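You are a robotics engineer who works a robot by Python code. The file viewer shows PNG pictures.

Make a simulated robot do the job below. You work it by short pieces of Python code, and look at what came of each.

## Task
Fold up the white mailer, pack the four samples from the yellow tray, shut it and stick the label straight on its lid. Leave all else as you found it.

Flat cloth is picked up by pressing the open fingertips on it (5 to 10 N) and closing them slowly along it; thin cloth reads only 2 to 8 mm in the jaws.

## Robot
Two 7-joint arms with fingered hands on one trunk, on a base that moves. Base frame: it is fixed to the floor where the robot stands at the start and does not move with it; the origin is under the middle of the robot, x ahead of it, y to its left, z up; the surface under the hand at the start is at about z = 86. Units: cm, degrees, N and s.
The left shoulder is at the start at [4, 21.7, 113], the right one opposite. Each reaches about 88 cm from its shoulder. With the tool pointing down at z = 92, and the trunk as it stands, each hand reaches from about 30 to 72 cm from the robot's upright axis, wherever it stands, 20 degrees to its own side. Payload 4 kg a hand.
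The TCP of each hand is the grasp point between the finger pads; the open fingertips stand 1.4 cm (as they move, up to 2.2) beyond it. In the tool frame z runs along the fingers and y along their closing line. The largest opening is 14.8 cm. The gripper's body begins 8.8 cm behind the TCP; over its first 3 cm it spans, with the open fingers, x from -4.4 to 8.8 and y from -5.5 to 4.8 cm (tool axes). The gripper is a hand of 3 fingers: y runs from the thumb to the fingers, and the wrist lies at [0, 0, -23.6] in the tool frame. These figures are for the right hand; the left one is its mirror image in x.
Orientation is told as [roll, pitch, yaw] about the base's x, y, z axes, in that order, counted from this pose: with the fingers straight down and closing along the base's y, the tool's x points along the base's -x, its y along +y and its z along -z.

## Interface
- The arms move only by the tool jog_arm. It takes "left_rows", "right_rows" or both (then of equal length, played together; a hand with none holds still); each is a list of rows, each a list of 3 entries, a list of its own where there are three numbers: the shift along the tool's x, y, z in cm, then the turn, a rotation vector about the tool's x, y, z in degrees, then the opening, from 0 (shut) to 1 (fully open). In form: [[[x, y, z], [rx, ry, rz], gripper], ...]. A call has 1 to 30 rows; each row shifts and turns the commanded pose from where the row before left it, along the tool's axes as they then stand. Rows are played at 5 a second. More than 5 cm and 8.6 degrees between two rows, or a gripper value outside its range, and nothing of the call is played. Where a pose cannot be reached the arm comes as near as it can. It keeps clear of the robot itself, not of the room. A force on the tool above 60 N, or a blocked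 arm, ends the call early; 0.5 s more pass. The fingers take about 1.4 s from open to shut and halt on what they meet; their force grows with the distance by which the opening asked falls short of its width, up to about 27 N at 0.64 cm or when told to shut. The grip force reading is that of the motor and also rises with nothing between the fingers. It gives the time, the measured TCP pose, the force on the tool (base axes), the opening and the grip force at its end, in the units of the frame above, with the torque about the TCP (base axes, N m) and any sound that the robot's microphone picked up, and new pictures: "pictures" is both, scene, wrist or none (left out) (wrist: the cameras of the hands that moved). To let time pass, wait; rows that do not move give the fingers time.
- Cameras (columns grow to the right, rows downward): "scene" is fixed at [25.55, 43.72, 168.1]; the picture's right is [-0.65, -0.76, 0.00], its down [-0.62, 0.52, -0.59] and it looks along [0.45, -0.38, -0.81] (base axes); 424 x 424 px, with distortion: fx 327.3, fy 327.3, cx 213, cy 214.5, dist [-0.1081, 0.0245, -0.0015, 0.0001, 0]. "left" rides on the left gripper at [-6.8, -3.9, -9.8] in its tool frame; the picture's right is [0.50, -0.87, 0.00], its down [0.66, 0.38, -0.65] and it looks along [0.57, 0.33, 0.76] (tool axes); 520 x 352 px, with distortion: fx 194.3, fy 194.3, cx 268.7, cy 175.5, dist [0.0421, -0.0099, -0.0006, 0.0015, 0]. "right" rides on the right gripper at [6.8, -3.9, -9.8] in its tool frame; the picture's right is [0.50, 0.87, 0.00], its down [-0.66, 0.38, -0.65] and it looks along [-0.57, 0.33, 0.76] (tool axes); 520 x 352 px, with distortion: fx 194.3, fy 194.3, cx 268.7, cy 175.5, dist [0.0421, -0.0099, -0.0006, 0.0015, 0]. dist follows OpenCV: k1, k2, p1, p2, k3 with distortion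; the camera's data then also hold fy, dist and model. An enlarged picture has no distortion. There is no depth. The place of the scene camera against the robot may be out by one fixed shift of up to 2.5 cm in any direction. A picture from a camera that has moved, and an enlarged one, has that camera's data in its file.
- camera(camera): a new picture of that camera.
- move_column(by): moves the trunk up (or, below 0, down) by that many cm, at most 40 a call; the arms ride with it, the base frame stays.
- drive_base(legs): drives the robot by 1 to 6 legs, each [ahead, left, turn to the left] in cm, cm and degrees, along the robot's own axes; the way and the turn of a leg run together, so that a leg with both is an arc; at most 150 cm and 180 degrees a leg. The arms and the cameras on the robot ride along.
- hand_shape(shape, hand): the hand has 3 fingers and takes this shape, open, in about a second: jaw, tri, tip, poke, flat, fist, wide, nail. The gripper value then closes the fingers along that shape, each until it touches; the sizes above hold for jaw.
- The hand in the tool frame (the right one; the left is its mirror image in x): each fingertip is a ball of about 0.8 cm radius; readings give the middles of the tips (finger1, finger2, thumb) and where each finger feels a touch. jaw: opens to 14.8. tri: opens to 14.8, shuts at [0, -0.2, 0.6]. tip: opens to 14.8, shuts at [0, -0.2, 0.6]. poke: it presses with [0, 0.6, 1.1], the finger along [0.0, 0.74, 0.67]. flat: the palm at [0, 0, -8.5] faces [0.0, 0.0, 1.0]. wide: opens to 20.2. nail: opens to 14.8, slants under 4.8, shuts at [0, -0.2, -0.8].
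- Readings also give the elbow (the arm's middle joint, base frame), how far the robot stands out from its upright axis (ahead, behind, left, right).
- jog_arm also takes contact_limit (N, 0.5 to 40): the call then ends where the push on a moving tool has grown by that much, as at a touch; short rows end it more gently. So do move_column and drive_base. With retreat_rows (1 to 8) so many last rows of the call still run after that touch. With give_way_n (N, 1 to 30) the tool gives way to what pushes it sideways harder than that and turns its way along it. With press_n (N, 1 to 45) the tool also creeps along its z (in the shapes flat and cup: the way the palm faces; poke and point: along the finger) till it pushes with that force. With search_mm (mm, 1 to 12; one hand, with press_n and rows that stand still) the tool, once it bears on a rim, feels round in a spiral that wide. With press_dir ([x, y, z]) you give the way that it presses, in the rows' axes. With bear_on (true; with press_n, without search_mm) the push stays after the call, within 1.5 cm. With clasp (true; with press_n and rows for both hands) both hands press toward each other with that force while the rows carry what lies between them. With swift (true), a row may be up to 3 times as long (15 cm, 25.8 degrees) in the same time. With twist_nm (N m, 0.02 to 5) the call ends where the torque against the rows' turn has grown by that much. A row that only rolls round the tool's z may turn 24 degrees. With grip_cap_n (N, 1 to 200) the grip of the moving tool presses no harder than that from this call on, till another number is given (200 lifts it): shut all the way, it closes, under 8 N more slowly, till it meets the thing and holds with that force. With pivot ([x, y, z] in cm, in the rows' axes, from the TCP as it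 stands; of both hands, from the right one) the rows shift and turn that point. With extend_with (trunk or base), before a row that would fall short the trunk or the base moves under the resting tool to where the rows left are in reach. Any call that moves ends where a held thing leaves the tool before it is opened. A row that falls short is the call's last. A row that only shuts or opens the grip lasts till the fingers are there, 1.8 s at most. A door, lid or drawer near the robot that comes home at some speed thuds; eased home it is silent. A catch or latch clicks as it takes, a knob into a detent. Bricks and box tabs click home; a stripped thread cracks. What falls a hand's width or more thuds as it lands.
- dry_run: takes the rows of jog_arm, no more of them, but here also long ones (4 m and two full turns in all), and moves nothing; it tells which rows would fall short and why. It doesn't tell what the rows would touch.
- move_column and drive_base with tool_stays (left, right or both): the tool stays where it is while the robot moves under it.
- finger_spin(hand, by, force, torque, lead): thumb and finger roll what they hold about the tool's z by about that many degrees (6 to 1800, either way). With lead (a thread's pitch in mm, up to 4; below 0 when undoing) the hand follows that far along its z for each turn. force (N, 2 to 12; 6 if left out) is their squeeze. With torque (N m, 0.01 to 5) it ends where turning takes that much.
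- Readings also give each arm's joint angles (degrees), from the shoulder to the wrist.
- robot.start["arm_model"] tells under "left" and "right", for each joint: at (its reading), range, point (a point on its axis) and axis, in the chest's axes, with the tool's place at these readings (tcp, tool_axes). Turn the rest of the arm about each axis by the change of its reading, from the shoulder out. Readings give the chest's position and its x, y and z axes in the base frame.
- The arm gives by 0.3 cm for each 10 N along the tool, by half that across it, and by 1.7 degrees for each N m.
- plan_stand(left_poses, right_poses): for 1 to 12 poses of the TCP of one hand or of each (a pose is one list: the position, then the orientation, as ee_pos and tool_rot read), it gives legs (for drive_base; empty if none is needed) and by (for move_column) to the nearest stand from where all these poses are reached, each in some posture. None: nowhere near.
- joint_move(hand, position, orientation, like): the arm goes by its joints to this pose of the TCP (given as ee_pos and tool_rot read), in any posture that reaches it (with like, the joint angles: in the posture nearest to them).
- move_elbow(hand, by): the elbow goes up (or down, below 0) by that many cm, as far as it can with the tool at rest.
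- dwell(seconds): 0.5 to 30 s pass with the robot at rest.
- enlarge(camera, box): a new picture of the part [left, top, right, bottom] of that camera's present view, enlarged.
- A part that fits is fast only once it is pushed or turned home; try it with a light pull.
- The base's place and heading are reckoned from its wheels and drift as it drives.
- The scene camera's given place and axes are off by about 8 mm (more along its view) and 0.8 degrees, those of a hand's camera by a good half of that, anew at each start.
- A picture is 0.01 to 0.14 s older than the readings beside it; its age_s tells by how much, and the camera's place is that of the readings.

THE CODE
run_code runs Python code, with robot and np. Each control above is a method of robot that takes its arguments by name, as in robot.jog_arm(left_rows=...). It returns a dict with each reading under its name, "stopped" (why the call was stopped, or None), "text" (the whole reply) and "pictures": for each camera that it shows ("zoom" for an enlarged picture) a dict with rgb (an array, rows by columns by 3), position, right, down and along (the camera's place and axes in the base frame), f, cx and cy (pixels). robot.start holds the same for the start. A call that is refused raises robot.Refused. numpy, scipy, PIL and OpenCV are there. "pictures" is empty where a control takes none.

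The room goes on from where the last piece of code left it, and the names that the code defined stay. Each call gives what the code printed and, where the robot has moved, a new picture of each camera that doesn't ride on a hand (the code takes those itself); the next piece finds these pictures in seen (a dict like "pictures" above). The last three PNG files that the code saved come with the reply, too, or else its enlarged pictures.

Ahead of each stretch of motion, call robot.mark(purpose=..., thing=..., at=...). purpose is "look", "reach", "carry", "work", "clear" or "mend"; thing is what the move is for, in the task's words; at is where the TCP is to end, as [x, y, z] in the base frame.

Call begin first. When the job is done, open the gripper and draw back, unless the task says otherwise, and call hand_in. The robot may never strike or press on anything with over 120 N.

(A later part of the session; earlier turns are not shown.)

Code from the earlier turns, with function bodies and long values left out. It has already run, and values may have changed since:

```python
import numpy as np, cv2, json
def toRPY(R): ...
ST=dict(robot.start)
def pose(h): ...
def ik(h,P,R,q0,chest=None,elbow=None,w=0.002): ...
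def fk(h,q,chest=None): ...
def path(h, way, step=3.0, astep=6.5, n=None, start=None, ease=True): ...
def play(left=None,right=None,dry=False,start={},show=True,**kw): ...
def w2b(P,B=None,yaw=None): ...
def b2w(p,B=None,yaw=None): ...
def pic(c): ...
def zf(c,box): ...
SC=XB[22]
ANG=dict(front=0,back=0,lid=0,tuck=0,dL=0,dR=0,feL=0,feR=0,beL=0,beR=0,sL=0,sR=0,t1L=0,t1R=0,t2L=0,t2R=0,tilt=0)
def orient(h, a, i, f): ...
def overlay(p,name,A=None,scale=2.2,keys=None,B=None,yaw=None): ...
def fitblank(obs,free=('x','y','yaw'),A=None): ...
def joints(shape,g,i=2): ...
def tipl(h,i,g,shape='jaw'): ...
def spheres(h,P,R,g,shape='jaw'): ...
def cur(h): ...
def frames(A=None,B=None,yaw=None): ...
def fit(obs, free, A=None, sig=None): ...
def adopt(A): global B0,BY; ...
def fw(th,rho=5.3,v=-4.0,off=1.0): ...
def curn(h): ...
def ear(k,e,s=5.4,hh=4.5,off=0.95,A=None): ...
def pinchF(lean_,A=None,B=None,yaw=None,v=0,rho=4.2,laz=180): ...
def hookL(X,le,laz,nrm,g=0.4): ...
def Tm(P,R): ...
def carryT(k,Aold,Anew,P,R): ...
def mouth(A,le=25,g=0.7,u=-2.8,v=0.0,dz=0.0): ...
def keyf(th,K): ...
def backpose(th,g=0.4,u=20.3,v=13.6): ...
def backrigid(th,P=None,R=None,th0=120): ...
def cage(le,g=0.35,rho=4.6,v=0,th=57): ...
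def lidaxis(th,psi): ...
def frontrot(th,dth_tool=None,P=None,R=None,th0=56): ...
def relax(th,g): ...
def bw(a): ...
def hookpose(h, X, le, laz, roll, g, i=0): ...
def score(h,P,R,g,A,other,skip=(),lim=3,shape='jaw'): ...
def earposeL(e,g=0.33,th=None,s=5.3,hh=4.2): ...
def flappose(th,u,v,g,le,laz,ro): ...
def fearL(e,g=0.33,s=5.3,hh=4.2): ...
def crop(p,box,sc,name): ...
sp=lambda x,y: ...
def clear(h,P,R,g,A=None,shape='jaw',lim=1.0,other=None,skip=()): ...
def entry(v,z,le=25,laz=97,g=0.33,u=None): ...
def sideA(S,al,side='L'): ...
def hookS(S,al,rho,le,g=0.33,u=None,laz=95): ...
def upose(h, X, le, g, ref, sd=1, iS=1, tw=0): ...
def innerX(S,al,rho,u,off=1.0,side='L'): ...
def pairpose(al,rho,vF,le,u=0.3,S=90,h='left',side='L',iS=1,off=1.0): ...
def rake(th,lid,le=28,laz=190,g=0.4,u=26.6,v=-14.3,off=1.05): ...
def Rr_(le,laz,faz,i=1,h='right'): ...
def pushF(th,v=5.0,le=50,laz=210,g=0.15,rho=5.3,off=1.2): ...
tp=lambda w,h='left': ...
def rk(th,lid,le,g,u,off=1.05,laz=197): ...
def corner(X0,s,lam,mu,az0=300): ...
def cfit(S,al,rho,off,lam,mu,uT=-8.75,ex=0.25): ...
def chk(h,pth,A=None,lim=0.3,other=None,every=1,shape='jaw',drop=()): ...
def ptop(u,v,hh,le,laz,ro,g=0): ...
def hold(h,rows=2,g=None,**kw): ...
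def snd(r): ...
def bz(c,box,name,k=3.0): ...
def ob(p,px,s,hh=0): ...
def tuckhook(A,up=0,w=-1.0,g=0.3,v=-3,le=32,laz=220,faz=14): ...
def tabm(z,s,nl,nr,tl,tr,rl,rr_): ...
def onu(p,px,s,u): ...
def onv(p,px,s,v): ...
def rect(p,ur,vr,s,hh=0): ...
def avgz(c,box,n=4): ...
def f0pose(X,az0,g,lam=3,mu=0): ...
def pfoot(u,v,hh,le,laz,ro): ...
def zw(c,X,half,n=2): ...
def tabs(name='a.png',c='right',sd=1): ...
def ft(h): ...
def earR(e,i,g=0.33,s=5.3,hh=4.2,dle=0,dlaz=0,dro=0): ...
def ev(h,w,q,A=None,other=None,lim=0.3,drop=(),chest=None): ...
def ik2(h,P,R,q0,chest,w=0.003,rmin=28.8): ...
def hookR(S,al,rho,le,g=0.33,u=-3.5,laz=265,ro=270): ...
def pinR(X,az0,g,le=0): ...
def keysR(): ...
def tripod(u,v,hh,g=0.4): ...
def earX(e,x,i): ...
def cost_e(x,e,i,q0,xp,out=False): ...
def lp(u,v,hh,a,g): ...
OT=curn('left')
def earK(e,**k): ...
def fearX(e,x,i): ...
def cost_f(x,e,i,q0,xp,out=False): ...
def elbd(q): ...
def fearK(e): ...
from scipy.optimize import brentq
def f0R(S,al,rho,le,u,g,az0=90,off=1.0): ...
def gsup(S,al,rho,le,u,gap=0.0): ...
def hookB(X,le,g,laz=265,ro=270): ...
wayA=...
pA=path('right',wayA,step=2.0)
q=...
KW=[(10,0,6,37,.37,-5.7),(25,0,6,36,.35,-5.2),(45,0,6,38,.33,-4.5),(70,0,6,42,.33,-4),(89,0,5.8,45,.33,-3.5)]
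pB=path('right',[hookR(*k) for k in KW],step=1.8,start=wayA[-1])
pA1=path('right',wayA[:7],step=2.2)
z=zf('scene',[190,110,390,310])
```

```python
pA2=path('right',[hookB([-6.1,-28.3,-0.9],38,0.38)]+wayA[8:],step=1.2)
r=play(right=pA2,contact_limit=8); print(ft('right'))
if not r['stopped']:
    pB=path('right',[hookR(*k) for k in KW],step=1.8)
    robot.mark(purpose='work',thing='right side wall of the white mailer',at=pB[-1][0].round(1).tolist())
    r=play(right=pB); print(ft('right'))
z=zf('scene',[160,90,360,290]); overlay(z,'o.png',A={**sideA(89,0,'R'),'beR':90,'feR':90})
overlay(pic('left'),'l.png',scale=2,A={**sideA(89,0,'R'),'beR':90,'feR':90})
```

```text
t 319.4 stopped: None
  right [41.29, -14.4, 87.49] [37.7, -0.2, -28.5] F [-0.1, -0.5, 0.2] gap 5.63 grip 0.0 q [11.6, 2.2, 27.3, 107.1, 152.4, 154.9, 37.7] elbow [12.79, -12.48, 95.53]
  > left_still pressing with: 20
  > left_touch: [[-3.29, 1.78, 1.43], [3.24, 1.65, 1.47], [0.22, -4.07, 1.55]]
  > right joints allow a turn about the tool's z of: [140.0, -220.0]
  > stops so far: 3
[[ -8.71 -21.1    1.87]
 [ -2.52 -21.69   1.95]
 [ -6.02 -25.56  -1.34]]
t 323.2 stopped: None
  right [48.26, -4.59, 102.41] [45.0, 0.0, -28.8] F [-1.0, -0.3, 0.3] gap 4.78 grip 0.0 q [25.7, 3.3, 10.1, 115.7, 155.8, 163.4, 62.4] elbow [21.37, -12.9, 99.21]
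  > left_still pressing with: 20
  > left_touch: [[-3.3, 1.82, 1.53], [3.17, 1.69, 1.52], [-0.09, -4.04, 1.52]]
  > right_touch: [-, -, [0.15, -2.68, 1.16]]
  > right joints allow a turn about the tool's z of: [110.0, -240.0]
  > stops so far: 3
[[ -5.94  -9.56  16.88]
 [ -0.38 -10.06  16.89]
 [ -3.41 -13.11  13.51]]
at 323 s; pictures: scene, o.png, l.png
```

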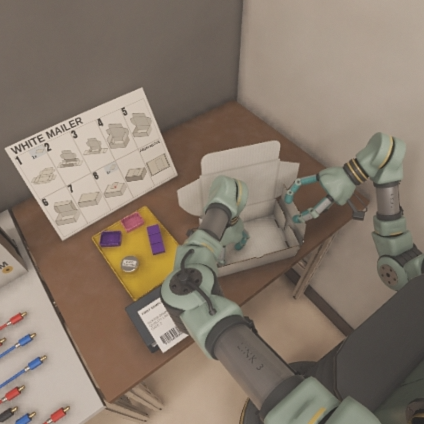

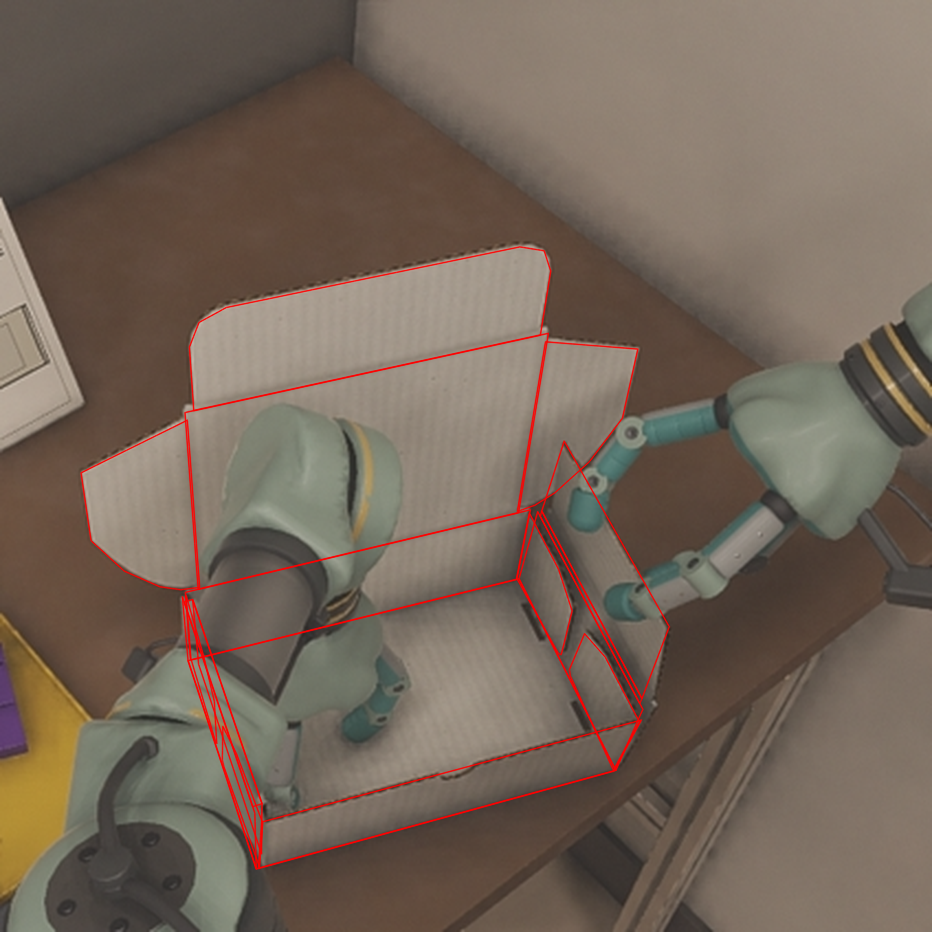

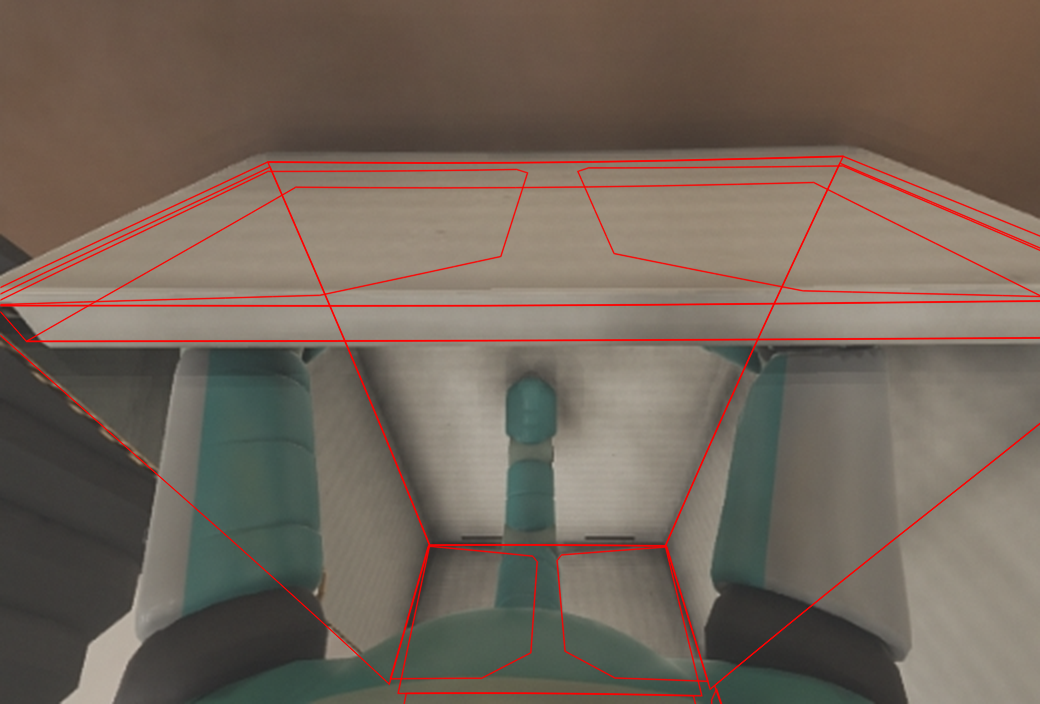

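```python
ANG['beR']=90; ANG['feR']=90
def sdI(w,S,al):
    F=frames(sideA(S,al,'R')); X,rad,nm=spheres('right',*w); T=F['iR']; L=(X-T[:3,3])@T[:3,:3]/SC**2
    ok=(np.abs(L[:,0])<7.4)&(-L[:,1]>19.3)&(-L[:,1]<26.9)&np.array([n[0] in 'ft' for n in nm])&(L[:,2]<0.8)
    d=np.where(ok,(-L[:,2]-0.24)*SC-0.8,9); i=d.argmin(); return d[i],nm[i],round(-L[i,1]-19.65,1)
def alpha_of(w,S=89,a0=0):
    for al in np.arange(a0,185,1.0):
        d,n,rho=sdI(w,S,al)
        if d>-0.03: return al,n,rho
    return None,None,None
wayC=[hookR(89,25,5.3,46,.3),hookR(89,48,4.3,42,.2,ro=262),hookR(89,63,3.6,32,.11,ro=245),f0R(89,72,5.5,16,-3,0.11,az0=100),f0R(89,76,5.3,12,-3,0.53),f0R(89,92,5.0,15,-3,0.53),f0R(89,105,4.8,16,-3,0.48)]
for w in wayC: print(tp(w,'right'),toRPY(w[1]))
pC=path('right',wayC,step=1.2,astep=6); print(len(pC))
a=0;q=np.array(ST['right_joint angles'],float)
for i,w in enumerate(pC):
    a,n,rho=alpha_of(w,89,max(a-5,0)); q,er=ik('right',w[0],w[1],q,w=0.004)
    print(i,a,n,rho,round(w[2],2),{k:v for k,v in clear('right',*w,A=sideA(89,a,'R'),lim=0.5,other=OT).items() if 'eR' not in k},q.round(0),round(er,2))
```

```text
[[-5.8, -7.1, 16.2], [-0.6, -7.6, 16.2], [-3.5, -10.5, 13.0]] [ 46.     0.   -28.62]
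[[-5.7, -6.6, 13.4], [-1.8, -6.6, 13.8], [-3.5, -9.2, 11.4]] [ 41.72  -5.34 -22.66]
[[-5.6, -7.3, 11.1], [-3.0, -6.5, 11.7], [-3.5, -8.9, 10.2]] [ 29.52 -12.94  -7.04]
[[-3.0, -6.7, 10.4], [-1.2, -8.7, 9.8], [-3.9, -9.2, 9.7]] [ 10.44  12.19 -72.5 ]
[[-3.0, -6.7, 10.0], [1.1, -13.6, 8.5], [-7.1, -13.6, 8.5]] [  6.07  10.37 -83.07]
[[-3.0, -6.5, 8.5], [1.1, -13.3, 6.7], [-7.1, -13.3, 6.7]] [  7.63  12.95 -82.75]
[[-3.0, -6.5, 7.4], [0.8, -12.8, 5.6], [-6.7, -12.8, 5.6]] [  8.16  13.81 -82.63]
31
0 5.0 tip2 5.7 0.32 {'tip2-iR': -0.1} [ 26.   2.  10. 114. 155. 162.  62.] 0.0
1 13.0 tip2 5.6 0.32 {'tip2-iR': 0.0} [ 26.   1.  10. 113. 155. 161.  62.] 0.0
2 19.0 tip2 5.4 0.31 {'tip2-iR': -0.1} [ 26.  -0.  10. 113. 154. 160.  62.] 0.0
3 25.0 tip2 5.3 0.3 {'tip2-iR': -0.1} [ 26.  -1.  10. 113. 154. 159.  62.] 0.0
4 32.0 tip2 5.1 0.27 {'tip2-iR': -0.0} [ 26.  -2.   9. 113. 154. 158.  61.] 0.0
5 40.0 tip2 4.7 0.24 {'tip2-iR': -0.1} [ 25.  -2.   8. 112. 154. 157.  59.] 0.0
6 48.0 tip2 4.3 0.2 {'tip0-iR': 0.0, 'tip1-iR': 0.4, 'tip2-iR': -0.1} [ 25.  -2.   7. 111. 154. 155.  58.] 0.0
7 53.0 tip0 7.0 0.18 {'tip0-iR': -0.1, 'tip1-iR': 0.2, 'tip2-iR': -0.0} [ 25.  -1.   4. 111. 154. 154.  56.] 0.0
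8 58.0 tip2 3.7 0.16 {'tip0-iR': 0.0, 'tip1-iR': 0.2, 'tip2-iR': -0.0} [ 26.   1.   1. 110. 154. 154.  54.] 0.0
9 62.0 tip2 3.6 0.13 {'tip0-iR': 0.1, 'tip1-iR': 0.3, 'tip2-iR': -0.0} [ 26.   3.  -2. 110. 154. 153.  52.] 0.0
10 64.0 tip2 3.6 0.11 {'tip0-iR': 0.0, 'tip1-iR': 0.2, 'tip2-iR': -0.0} [ 27.   4.  -5. 110. 153. 153.  51.] 0.0
11 65.0 tip2 3.4 0.11 {'tip0-iR': -0.0, 'tip1-iR': 0.2, 'f2-iR': 0.5, 'tip2-iR': -0.1} [ 27.   4.  -6. 110. 150. 155.  55.] 0.0
12 67.0 tip2 3.3 0.11 {'tip0-iR': 0.1, 'tip1-iR': 0.3, 'tip2-iR': -0.0} [ 27.   3.  -7. 110. 147. 157.  60.] 0.0
13 68.0 tip2 3.2 0.11 {'tip0-iR': 0.1, 'tip1-iR': 0.3, 'tip2-iR': -0.0} [ 28.   3.  -7. 110. 144. 159.  64.] 0.0
14 68.0 tip2 3.2 0.11 {'tip0-iR': -0.0, 'tip1-iR': 0.2, 'tip2-iR': -0.1} [ 28.   3.  -8. 109. 141. 161.  69.] 0.0
15 69.0 tip2 3.1 0.11 {'tip0-iR': 0.0, 'tip1-iR': 0.2, 'tip2-iR': -0.0} [ 29.   3.  -9. 109. 137. 163.  73.] 0.0
16 69.0 tip2 3.1 0.11 {'tip0-iR': -0.0, 'tip1-iR': 0.1, 'tip2-iR': -0.0} [ 30.   4. -11. 108. 137. 164.  80.] 0.0
17 69.0 tip0 5.9 0.11 {'tip0-iR': -0.1, 'tip1-iR': 0.1, 'tip2-iR': -0.0} [ 31.   5. -13. 107. 138. 164.  88.] 0.0
18 70.0 tip0 5.9 0.11 {'tip0-iR': -0.0, 'tip1-iR': 0.1, 'tip2-iR': 0.0} [ 32.   6. -15. 106. 139. 164.  95.] 0.0
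19 70.0 tip0 5.9 0.11 {'tip0-iR': -0.1, 'tip1-iR': 0.1, 'tip2-iR': 0.0} [ 33.   7. -17. 104. 140. 164. 102.] 0.0
20 71.0 tip0 5.8 0.11 {'tip0-iR': -0.0, 'tip1-iR': 0.1, 'tip2-iR': 0.1} [ 35.   8. -18. 103. 142. 164. 109.] 0.0
21 72.0 tip0 5.6 0.11 {'tip0-iR': -0.0, 'tip1-iR': 0.1, 'tip2-iR': 0.1} [ 35.   9. -20. 102. 143. 164. 115.] 0.0
22 73.0 tip0 5.6 0.12 {'tip0-iR': -0.0, 'tip1-iR': 0.1, 'tip2-iR': 0.1} [ 36.  10. -21. 101. 144. 164. 120.] 0.0
23 73.0 tip0 5.6 0.25 {'tip0-iR': -0.0, 'tip1-iR': 0.2, 'tip2-iR': 0.2} [ 36.  11. -22. 101. 145. 164. 124.] 0.0
24 72.0 tip0 5.3 0.36 {'tip2-tR': 0.5, 'tip0-iR': -0.1, 'tip1-iR': 0.4, 'tip2-iR': 0.4} [ 36.  13. -23. 102. 146. 164. 128.] 0.0
25 74.0 tip0 5.1 0.47 {'tip0-iR': -0.0} [ 36.  15. -24. 103. 147. 164. 131.] 0.0
26 78.0 tip0 5.2 0.53 {'tip0-iR': -0.0} [ 36.  14. -24. 103. 147. 164. 132.] 0.0
27 84.0 tip0 5.1 0.53 {'tip0-iR': -0.1} [ 34.  13. -21. 103. 147. 162. 131.] 0.0
28 92.0 tip0 5.0 0.53 {'tip1-sR': 0.4, 'tip2-sR': 0.4, 'tip0-iR': -0.0} [ 32.  12. -19. 102. 147. 160. 131.] 0.0
29 99.0 tip0 4.8 0.51 {'tip1-sR': 0.2, 'tip2-sR': 0.2, 'tip0-iR': -0.0} [ 31.  11. -18. 102. 147. 158. 130.] 0.0
30 106.0 tip0 4.8 0.48 {'f1-sR': 0.4, 'tip1-sR': -0.1, 'f2-sR': 0.4, 'tip2-sR': -0.1, 'tip0-iR': -0.0} [ 30.  10. -16. 101. 147. 156. 130.] 0.0
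at 323 s; pictures: none, as the robot has not moved
```

```python
pC1=path('right',wayC[:5],step=1.2,astep=6.5); print(len(pC1))
r=play(right=pC1,dry=True)
if 'every row' in r['text']:
    robot.mark(purpose='work',thing='right inner wall of the white mailer',at=pC1[-1][0].round(1).tolist())
    r=play(right=pC1); print(ft('right'))
    z=zf('scene',[220,160,340,280]); overlay(z,'o.png',A=sideA(89,76,'R'))
    overlay(pic('right'),'r.png',scale=2,A=sideA(89,76,'R'))
```

```text
27
every row is in reach
right fingertips at the last pose, as now bent (base frame): [[49.9, -1.6, 95.8], [50.6, -7.1, 94.8], [45.5, -4.9, 94.8]]
t 329.2 stopped: None
  right [48.7, -4.56, 95.81] [6.5, 10.5, -82.7] F [0.4, 0.5, 2.6] gap 8.21 grip 0.0 q [35.8, 14.9, -24.4, 104.2, 146.0, 165.3, 131.9] elbow [25.25, -19.08, 103.55]
  > left_still pressing with: 20
  > left_touch: [[-3.34, 1.75, 1.44], [3.26, 1.76, 1.47], [0.11, -4.16, 1.55]]
  > right_touch: [[5.27, 2.91, 1.32], -, -]
  > right joints allow a turn about the tool's z of: [30.0, -320.0]
  > stops so far: 3
[[ -2.92  -5.43  10.5 ]
 [  1.22 -13.3    8.55]
 [ -6.99 -13.33   8.51]]
at 329 s; pictures: scene, o.png, r.png
```

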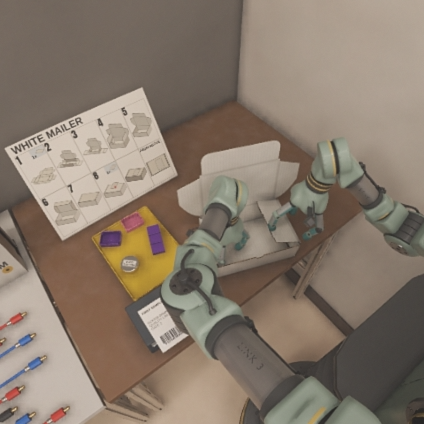

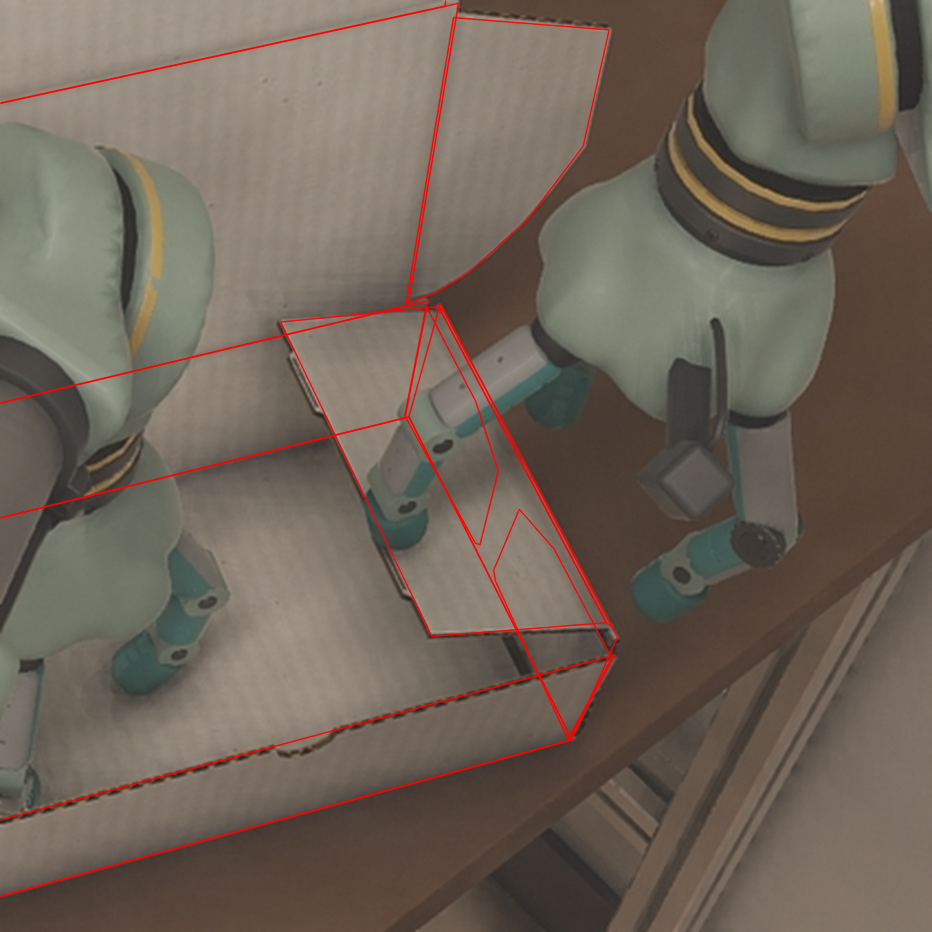

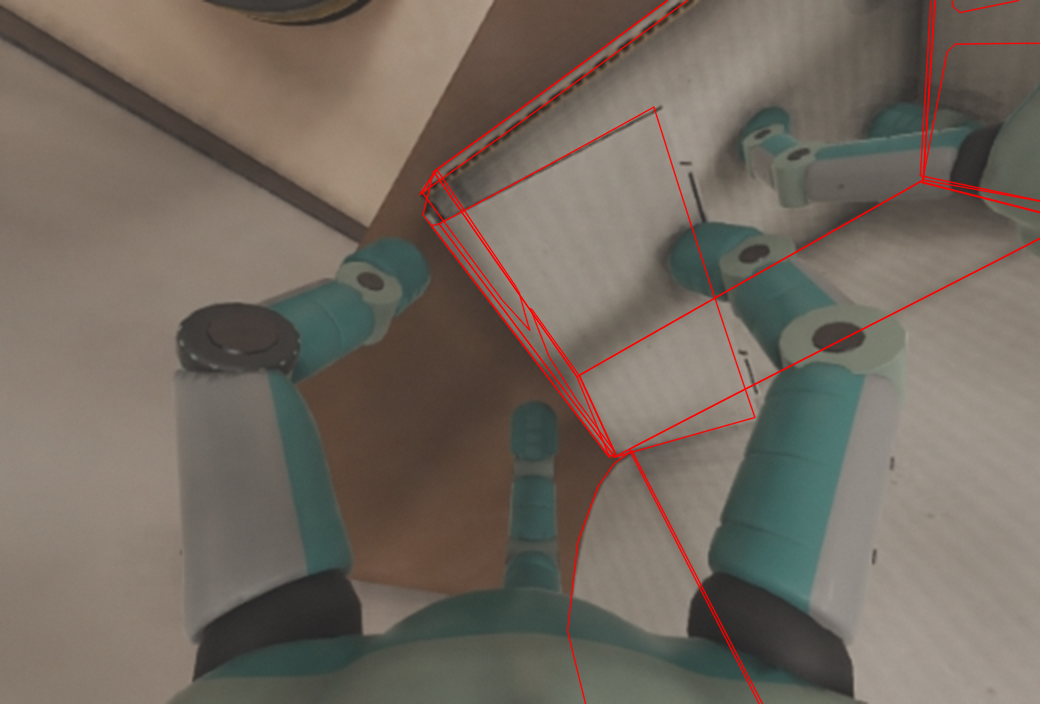

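```python
print(ST['right_fingertips'])
wayD=[f0R(89,90,4.7,15,-3,0.5),f0R(89,103,4.5,16,-3,0.45),f0R(89,112,4.5,14,-3.1,0.44)]
for w in wayD: print(tp(w,'right'))
pD=path('right',wayD,step=1.0); print(len(pD))
r=play(right=pD,dry=True)
if 'every row' in r['text']:
    r=play(right=pD); print(ft('right'),ST['right_fingertips'])
    z=zf('scene',[220,160,340,280]); overlay(z,'o.png',A=sideA(89,110,'R'))
    overlay(pic('right'),'r.png',scale=2,A=sideA(89,110,'R'))
```

```text
[[5.0, 2.9, 0.37], [-4.09, 2.38, 0.61], [0.03, -4.72, 0.61]]
[[-3.0, -6.8, 8.7], [0.9, -13.3, 6.9], [-6.9, -13.3, 6.9]]
[[-3.0, -6.8, 7.6], [0.6, -12.8, 5.9], [-6.5, -12.8, 5.9]]
[[-3.1, -6.8, 6.9], [0.4, -12.7, 5.4], [-6.6, -12.7, 5.4]]
5
every row is in reach
right fingertips at the last pose, as now bent (base frame): [[50.9, 0.9, 93.6], [51.4, -7.9, 91.5], [43.9, -4.7, 91.5]]
t 330.8 stopped: None
  right [48.34, -4.8, 93.0] [7.1, 12.1, -83.3] F [-6.5, -7.2, 8.8] gap 4.39 grip 5.2 q [30.9, 11.9, -19.4, 102.4, 147.4, 157.5, 132.5] elbow [23.02, -17.09, 101.48]
  > left_still pressing with: 20
  > left_touch: [[-3.16, 1.92, 1.5], [3.27, 1.78, 1.48], -]
  > right_touch: [[1.39, 1.0, 0.94], [-1.26, 0.56, 0.75], [0.5, -2.28, 0.53]]
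  > right joints allow a turn about the tool's z of: [50.0, -320.0]
  > stops so far: 3
[[ -3.07  -9.57   7.27]
 [ -1.94 -12.68   6.45]
 [ -5.33 -12.65   6.26]] [[1.71, 1.05, 0.04], [-1.65, 0.44, 0.08], [0.01, -2.52, 0.27]]
at 331 s; pictures: scene, o.png, r.png
```

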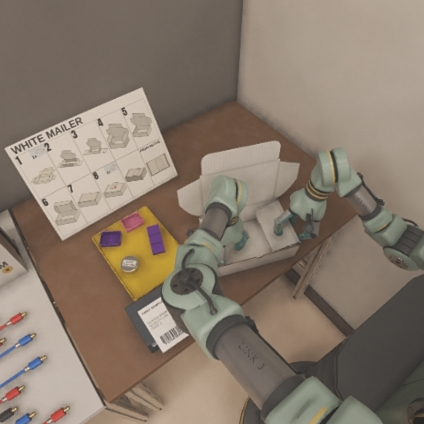

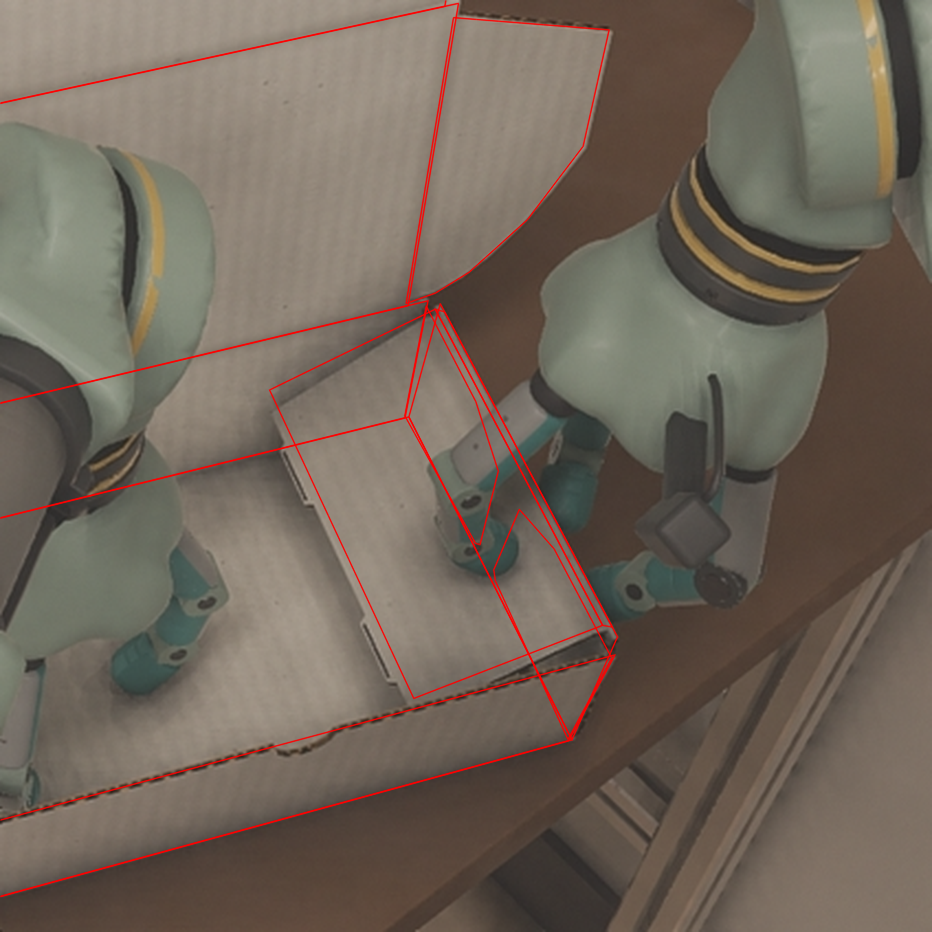

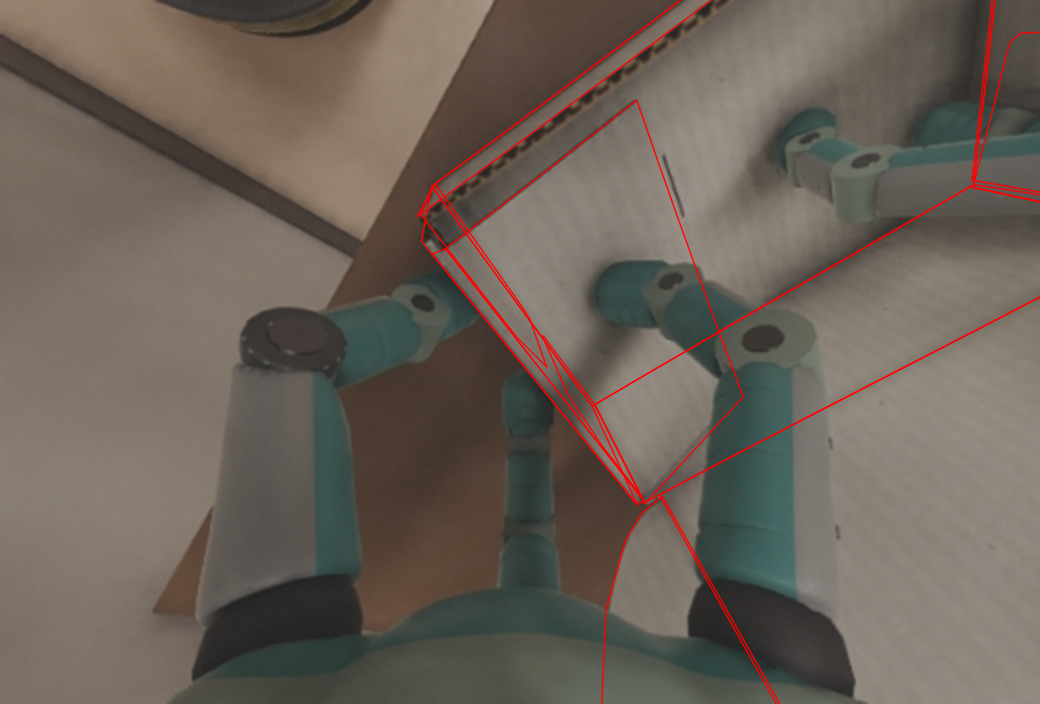

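```python
r=hold('right',rows=3,g=0.47); print(ft('right'),ST['right_fingertips'],w2b(pose('right')[0]))
z=zf('scene',[220,160,340,280]); overlay(z,'o.png',A=sideA(89,110,'R'))
```

```text
t 335.0 stopped: None
  right [48.61, -4.85, 92.9] [7.0, 12.4, -83.2] F [-0.1, -0.2, 2.3] gap 6.85 grip 0.2 q [30.9, 11.8, -19.1, 102.3, 147.5, 157.5, 132.4] elbow [23.47, -17.65, 101.54]
  > left_mean force: [-0.18, -0.57, 20.48]
  > left_still pressing with: 20
  > left_touch: [[-3.31, 1.82, 1.47], [3.39, 1.82, 1.47], -]
  > right_mean force: [-0.12, -0.07, 1.27]
  > right_touch: [[3.6, 2.42, 1.53], -, -]
  > right joints allow a turn about the tool's z of: [50.0, -320.0]
  > stops so far: 3
[[ -2.84  -7.19   7.23]
 [  0.85 -13.46   5.57]
 [ -6.52 -13.32   5.56]] [[3.69, 2.13, 0.55], [-3.77, 2.13, 0.61], [-0.01, -4.2, 0.68]] [ -2.87 -11.46   6.72]
at 335 s; pictures: scene, o.png
```

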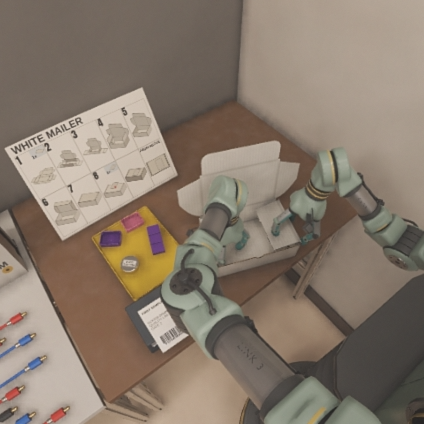

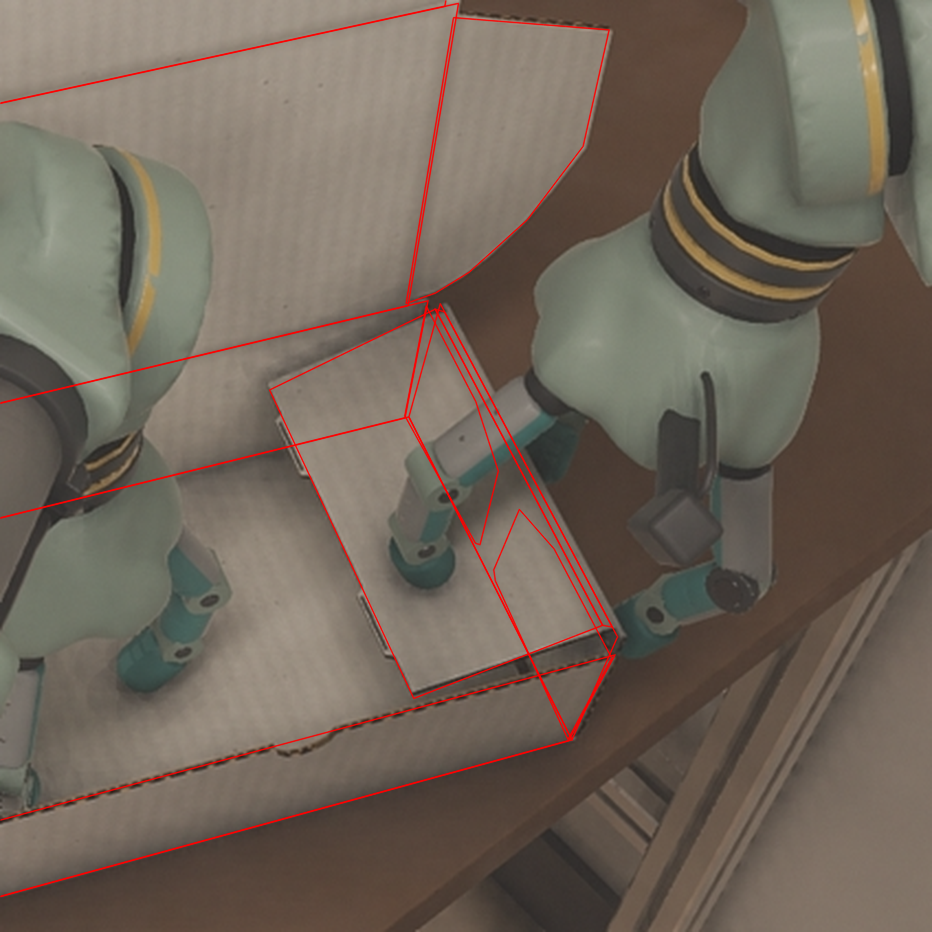

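```python
wayE=[pinR([-3.1,-6.85,5.8],90,0.47,10),pinR([-3.4,-6.75,4.3],90,0.47,6)]
for w in wayE: print(tp(w,'right'),w2b(w[0]),alpha_of(w,87,100))
pE=path('right',wayE,step=0.9); print(len(pE))
r=play(right=pE,dry=True)
if 'every row' in r['text']:
    r=play(right=pE); print(ft('right'),ST['right_fingertips'],w2b(pose('right')[0]))
    z=zf('scene',[240,180,320,260]); overlay(z,'o.png',A=sideA(87,136,'R'))
    z=bz('right',[160,40,420,280],'r.png'); zl=bz('left',[180,240,370,352],'l.png')
```

```text
[[-3.1, -6.9, 5.8], [0.6, -13.2, 4.7], [-6.8, -13.2, 4.7]] [ -3.1  -11.17   5.65] (np.float64(125.0), 'tip0', np.float64(5.0))
[[-3.4, -6.8, 4.3], [0.3, -13.1, 3.6], [-7.1, -13.1, 3.6]] [ -3.4  -11.07   4.45] (np.float64(137.0), 'tip0', np.float64(5.7))
5
every row is in reach
right fingertips at the last pose, as now bent (base frame): [[49.9, 0.1, 90.2], [50.7, -7.2, 89.5], [44.0, -4.2, 89.5]]
t 336.6 stopped: None
  right [48.14, -3.96, 90.53] [3.2, 4.9, -83.6] F [-0.1, -0.4, 3.7] gap 7.1 grip 0.1 q [32.6, 11.1, -27.1, 98.4, 141.8, 158.4, 134.3] elbow [24.05, -16.62, 101.67]
  > left_still pressing with: 20
  > left_touch: [[-3.42, 1.85, 1.54], [3.4, 1.83, 1.46], -]
  > right_touch: [[3.23, 1.9, 1.08], [-3.07, 2.49, 0.63], [0.53, -4.05, 0.58]]
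  > right joints allow a turn about the tool's z of: [40.0, -320.0]
  > stops so far: 3
[[ -3.65  -6.54   4.24]
 [  0.07 -12.97   3.54]
 [ -7.37 -12.88   3.66]] [[3.69, 2.13, 0.55], [-3.77, 2.13, 0.61], [0.02, -4.27, 0.46]] [ -3.66 -10.83   4.35]
at 337 s; pictures: scene, o.png, r.png, l.png
```

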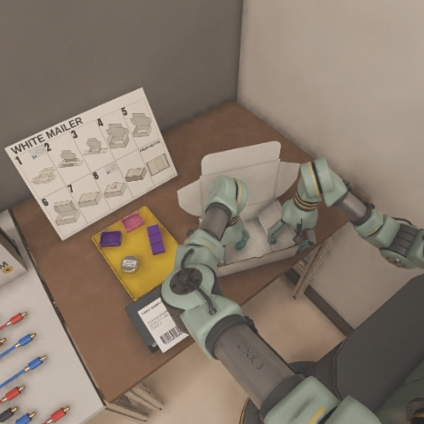

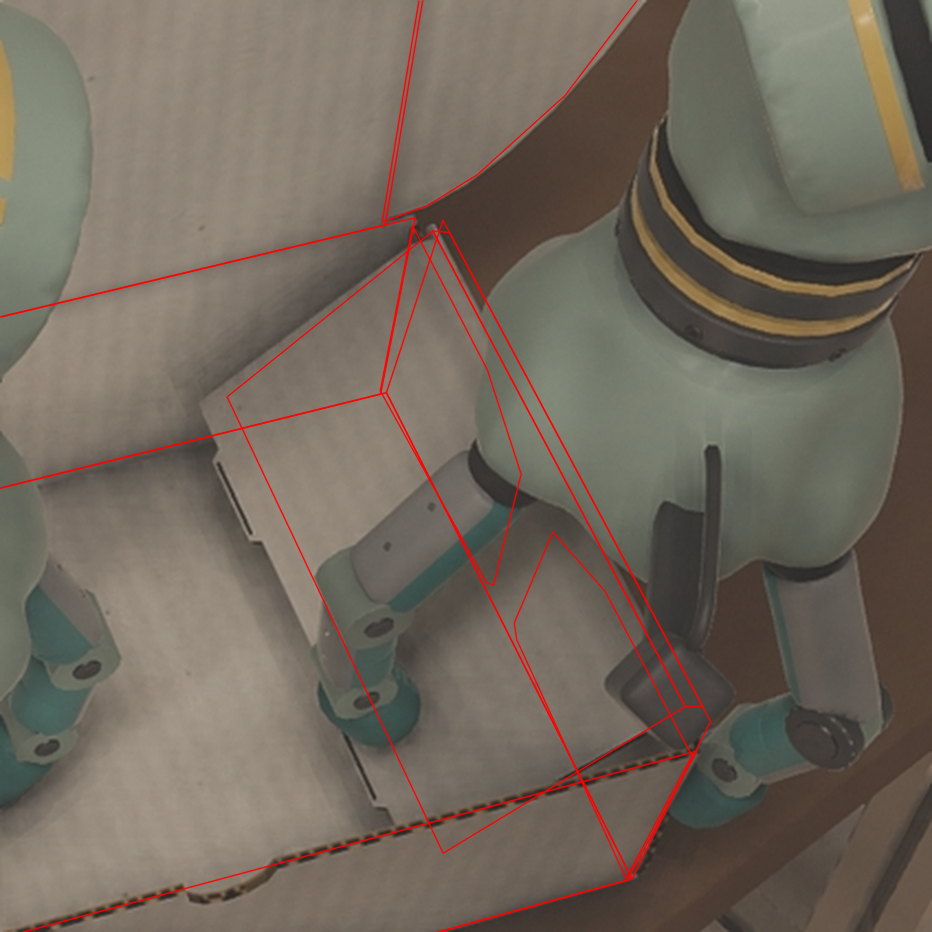

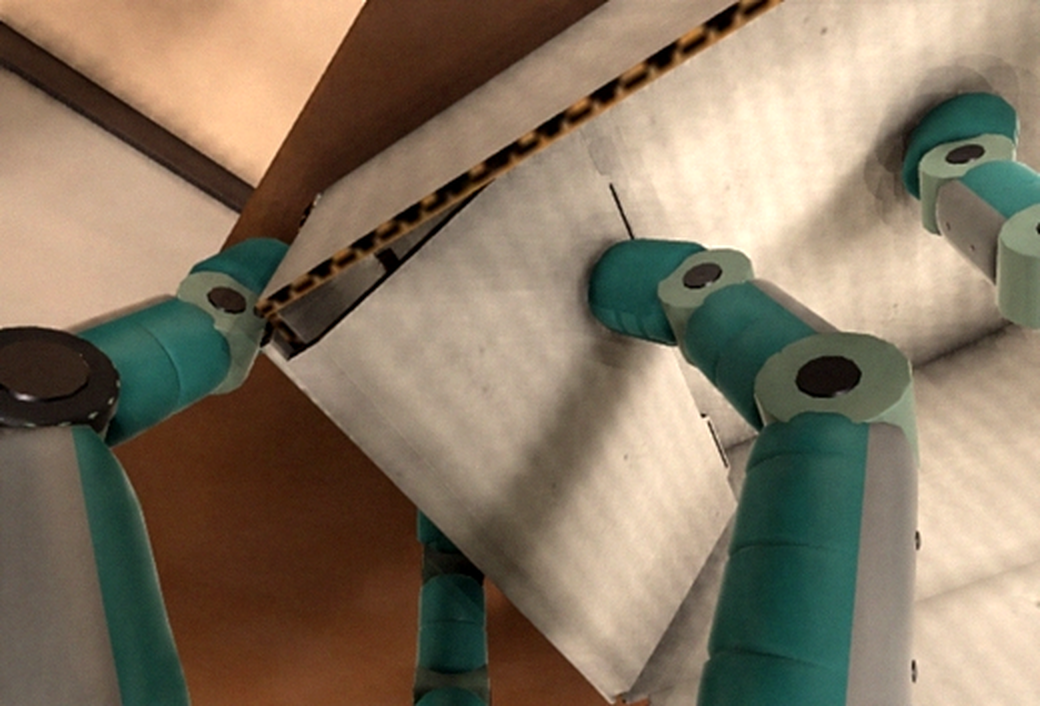

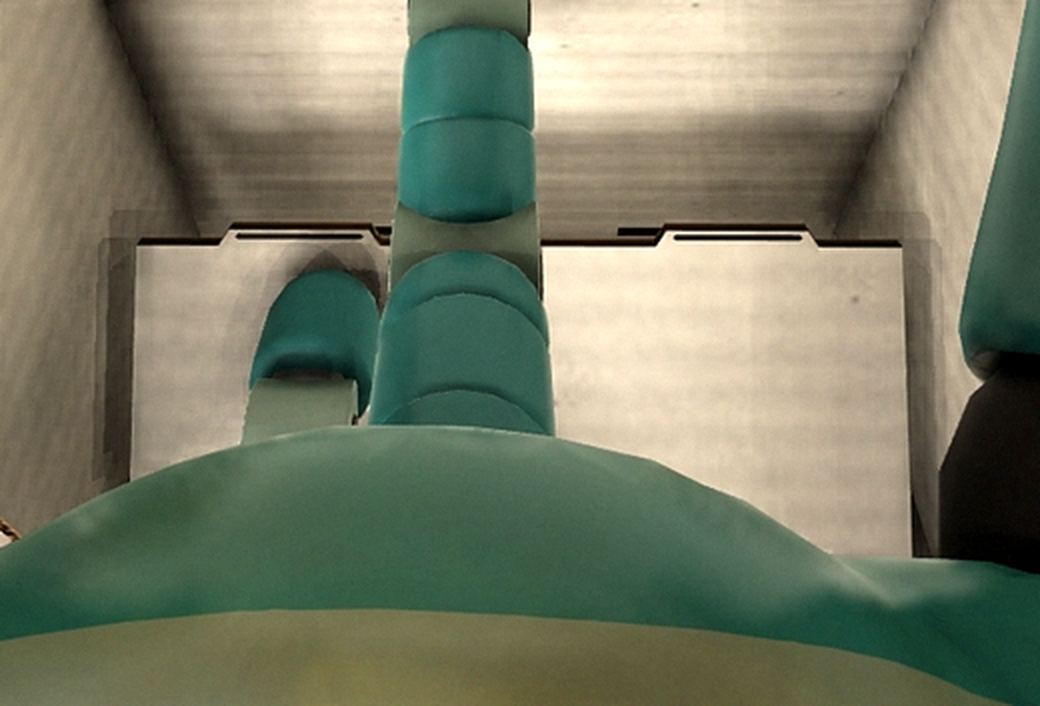

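```python
def ptopL(u,v,hh,le,laz,ro=0,g=0):
    _,Rr,_=hookpose('left',b2w([u,v,hh]),le,laz,90+ro,0,1); return b2w([u,v,hh])-Rr@[0,0,0.6],Rr,g
print(tp(ptop(4.0,11.3,8.85,48,260,0),'right'),tp(ptopL(4.0,-11.3,8.85,48,100),'left'))
AF={'sR':90,'t1R':85,'t2R':95}
ql=np.array(ST['left_joint angles'],float); print(ql)
for u0 in (-3.65,-4.3,-4.9):
    wr=pinR([u0,-10.3,1.8],90,0.1); OR=spheres('right',*wr)
    for laz in (90,100,110):
        w=ptopL(4.0,-11.3,8.85,48,laz); print(u0,laz,clear('left',*w,A=AF,lim=1.5,other=OR))
for laz in (90,100,110):
    w=ptopL(4.0,-11.3,8.85,48,laz); ev('left',w,ql,A=AF)
```

```text
[[3.3, 11.2, 8.6], [4.1, 11.8, 9.4], [4.6, 10.9, 8.6]] [[3.3, -11.2, 8.6], [4.1, -11.8, 9.4], [4.6, -10.9, 8.6]]
[  68.     7.8  -86.2   60.3 -138.1   95.7   36.2]
-3.65 90 {'f2-back': 1.4, 'f2-lid': -0.7, 'palm-lid': -0.0, 'wrist-lid': -0.5, 'wrist-tuck': -1.1, 'wrist-dL': 0.9, 'tip0-beR': 1.1, 'f2-beR': 1.3, 'tip2-beR': 1.1, 'f2-dR': 1.3, 'f0-sR': 1.0, 'tip0-sR': 0.6, 'tip1-sR': 1.4, 'f2-sR': 1.0, 'tip2-sR': 0.6, 'f0-tR': 0.5, 'tip0-tR': 0.2, 'tip1-tR': 1.1, 'f2-tR': 0.5, 'tip2-tR': 0.2, 'f0-iR': 0.5, 'tip0-iR': 0.4, 'tip1-iR': 1.4, 'f2-iR': 0.5, 'tip2-iR': 0.4, 'f0-hand': 0.5, 'f1-hand': 0.9}
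-3.65 100 {'f2-lid': 0.2, 'palm-lid': 1.4, 'f0-beR': 1.5, 'tip0-beR': 1.1, 'f2-beR': 1.5, 'tip2-beR': 1.1, 'f0-sR': 0.8, 'tip0-sR': 0.6, 'tip1-sR': 1.4, 'f2-sR': 1.2, 'tip2-sR': 0.7, 'f0-tR': 0.3, 'tip0-tR': 0.2, 'tip1-tR': 1.1, 'f2-tR': 0.6, 'tip2-tR': 0.2, 'f0-iR': 0.4, 'tip0-iR': 0.4, 'tip1-iR': 1.4, 'f2-iR': 0.6, 'tip2-iR': 0.4, 'f0-hand': -0.3, 'f1-hand': 1.0, 'palm-hand': 1.2}
-3.65 110 {'f2-lid': 1.2, 'f0-beR': 1.4, 'tip0-beR': 1.1, 'tip2-beR': 1.1, 'f0-sR': 0.7, 'tip0-sR': 0.5, 'tip1-sR': 1.4, 'f2-sR': 1.4, 'tip2-sR': 0.7, 'f0-tR': 0.2, 'tip0-tR': 0.2, 'tip1-tR': 1.1, 'f2-tR': 0.8, 'tip2-tR': 0.2, 'f0-iR': 0.4, 'tip0-iR': 0.4, 'tip1-iR': 1.4, 'f2-iR': 0.8, 'tip2-iR': 0.4, 'f0-hand': -1.1, 'tip0-hand': 1.4, 'f1-hand': 1.1, 'palm-hand': 0.2}
-4.3 90 {'f2-back': 1.4, 'f2-lid': -0.7, 'palm-lid': -0.0, 'wrist-lid': -0.5, 'wrist-tuck': -1.1, 'wrist-dL': 0.9, 'tip0-beR': 1.1, 'f2-beR': 1.3, 'tip2-beR': 1.1, 'f2-dR': 1.3, 'f0-sR': 1.0, 'tip0-sR': 0.6, 'tip1-sR': 1.4, 'f2-sR': 1.0, 'tip2-sR': 0.6, 'f0-tR': 0.5, 'tip0-tR': 0.2, 'tip1-tR': 1.1, 'f2-tR': 0.5, 'tip2-tR': 0.2, 'f0-iR': 0.5, 'tip0-iR': 0.4, 'tip1-iR': 1.4, 'f2-iR': 0.5, 'tip2-iR': 0.4, 'f0-hand': 0.9}
-4.3 100 {'f2-lid': 0.2, 'palm-lid': 1.4, 'f0-beR': 1.5, 'tip0-beR': 1.1, 'f2-beR': 1.5, 'tip2-beR': 1.1, 'f0-sR': 0.8, 'tip0-sR': 0.6, 'tip1-sR': 1.4, 'f2-sR': 1.2, 'tip2-sR': 0.7, 'f0-tR': 0.3, 'tip0-tR': 0.2, 'tip1-tR': 1.1, 'f2-tR': 0.6, 'tip2-tR': 0.2, 'f0-iR': 0.4, 'tip0-iR': 0.4, 'tip1-iR': 1.4, 'f2-iR': 0.6, 'tip2-iR': 0.4, 'f0-hand': 0.0, 'palm-hand': 1.4}
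-4.3 110 {'f2-lid': 1.2, 'f0-beR': 1.4, 'tip0-beR': 1.1, 'tip2-beR': 1.1, 'f0-sR': 0.7, 'tip0-sR': 0.5, 'tip1-sR': 1.4, 'f2-sR': 1.4, 'tip2-sR': 0.7, 'f0-tR': 0.2, 'tip0-tR': 0.2, 'tip1-tR': 1.1, 'f2-tR': 0.8, 'tip2-tR': 0.2, 'f0-iR': 0.4, 'tip0-iR': 0.4, 'tip1-iR': 1.4, 'f2-iR': 0.8, 'tip2-iR': 0.4, 'f0-hand': -1.0, 'palm-hand': 0.3}
-4.9 90 {'f2-back': 1.4, 'f2-lid': -0.7, 'palm-lid': -0.0, 'wrist-lid': -0.5, 'wrist-tuck': -1.1, 'wrist-dL': 0.9, 'tip0-beR': 1.1, 'f2-beR': 1.3, 'tip2-beR': 1.1, 'f2-dR': 1.3, 'f0-sR': 1.0, 'tip0-sR': 0.6, 'tip1-sR': 1.4, 'f2-sR': 1.0, 'tip2-sR': 0.6, 'f0-tR': 0.5, 'tip0-tR': 0.2, 'tip1-tR': 1.1, 'f2-tR': 0.5, 'tip2-tR': 0.2, 'f0-iR': 0.5, 'tip0-iR': 0.4, 'tip1-iR': 1.4, 'f2-iR': 0.5, 'tip2-iR': 0.4, 'f0-hand': 1.2}
-4.9 100 {'f2-lid': 0.2, 'palm-lid': 1.4, 'f0-beR': 1.5, 'tip0-beR': 1.1, 'f2-beR': 1.5, 'tip2-beR': 1.1, 'f0-sR': 0.8, 'tip0-sR': 0.6, 'tip1-sR': 1.4, 'f2-sR': 1.2, 'tip2-sR': 0.7, 'f0-tR': 0.3, 'tip0-tR': 0.2, 'tip1-tR': 1.1, 'f2-tR': 0.6, 'tip2-tR': 0.2, 'f0-iR': 0.4, 'tip0-iR': 0.4, 'tip1-iR': 1.4, 'f2-iR': 0.6, 'tip2-iR': 0.4, 'f0-hand': 0.3}
-4.9 110 {'f2-lid': 1.2, 'f0-beR': 1.4, 'tip0-beR': 1.1, 'tip2-beR': 1.1, 'f0-sR': 0.7, 'tip0-sR': 0.5, 'tip1-sR': 1.4, 'f2-sR': 1.4, 'tip2-sR': 0.7, 'f0-tR': 0.2, 'tip0-tR': 0.2, 'tip1-tR': 1.1, 'f2-tR': 0.8, 'tip2-tR': 0.2, 'f0-iR': 0.4, 'tip0-iR': 0.4, 'tip1-iR': 1.4, 'f2-iR': 0.8, 'tip2-iR': 0.4, 'f0-hand': -0.7, 'palm-hand': 0.4}
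    [55.1 -7.  95.4] [  64.   -7.  -58.   29. -111.   89.    8.] 0.02 elb [ 39.  24. 117.] wr [ 62.   9. 111.] {'f2-lid': -0.7, 'palm-lid': -0.0, 'wrist-lid': -0.5, 'wrist-tuck': -1.1, 'tip0-tR': 0.2, 'tip2-tR': 0.2}
    [55.1 -7.  95.4] [  57.   -0.  -56.   50. -115.   80.   31.] 0.0 elb [ 38.  28. 113.] wr [ 59.  10. 111.] {'f2-lid': 0.2, 'tip0-tR': 0.2, 'tip2-tR': 0.2}
    [55.  -7.  95.4] [  52.    3.  -55.   63. -123.   73.   50.] 0.0 elb [ 37.  31. 110.] wr [ 56.  10. 111.] {'f0-tR': 0.2, 'tip0-tR': 0.2, 'tip2-tR': 0.2}
at 337 s; pictures: none, as the robot has not moved
```

```python
wF=pinR([-4.9,-12.1+0.8,1.9],90,0.0)
print(w2b(wF[0]),tp(wF,'right'))
pF=path('right',[wF],n=6); gs=[0.36,0.24,0.12,0.04,0,0]
pF=[(p,R,g) for (p,R,_),g in zip(pF,gs)]
r=play(right=pF,dry=True)
if 'every row' in r['text']:
    robot.mark(purpose='work',thing='right inner wall of the white mailer',at=wF[0].round(1).tolist())
    r=play(right=pF+pF[-1:]*2,grip_cap_n=9); print(ft('right'),ST['right_fingertips'],w2b(pose('right')[0]),snd(r))
    z=zf('scene',[240,180,320,260]); overlay(z,'o.png',A=AF)
    z=bz('right',[160,40,420,280],'r.png'); zl=bz('left',[190,240,350,330],'l.png')
```

```text
[ -4.9 -12.1   2.5] [[-4.9, -11.3, 1.9], [-4.2, -12.5, 1.9], [-5.6, -12.5, 1.9]]
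every row is in reach
right fingertips at the last pose, as now bent (base frame): [[48.2, -0.6, 87.9], [49.0, -7.9, 87.9], [42.3, -5.0, 88.0]]
t 338.8 stopped: None
  right [46.4, -4.59, 88.4] [-0.7, 0.0, -83.7] F [-3.4, -2.3, 3.0] gap 3.63 grip 2.5 q [32.5, 12.8, -33.0, 97.4, 138.7, 161.2, 135.0] elbow [23.76, -17.22, 102.1]
  > left_mean force: [0.53, -1.03, 19.22]
  > left_still pressing with: 20
  > left_touch: [[-3.33, 1.77, 1.52], [3.38, 1.82, 1.51], -]
  > right_mean force: [-0.94, -0.61, 2.1]
  > right_touch: [[3.58, 2.2, 0.92], -, [0.45, -0.89, 0.84]]
  > right joints allow a turn about the tool's z of: [40.0, -330.0]
  > stops so far: 3
[[ -4.83  -7.37   1.58]
 [ -1.28 -14.32   1.58]
 [ -6.01 -12.71   1.47]] [[4.02, 2.51, 0.61], [-3.77, 2.13, 0.61], [-0.02, -1.17, 0.76]] [ -5.   -12.11   2.22] []
at 339 s; pictures: scene, o.png, r.png, l.png
```

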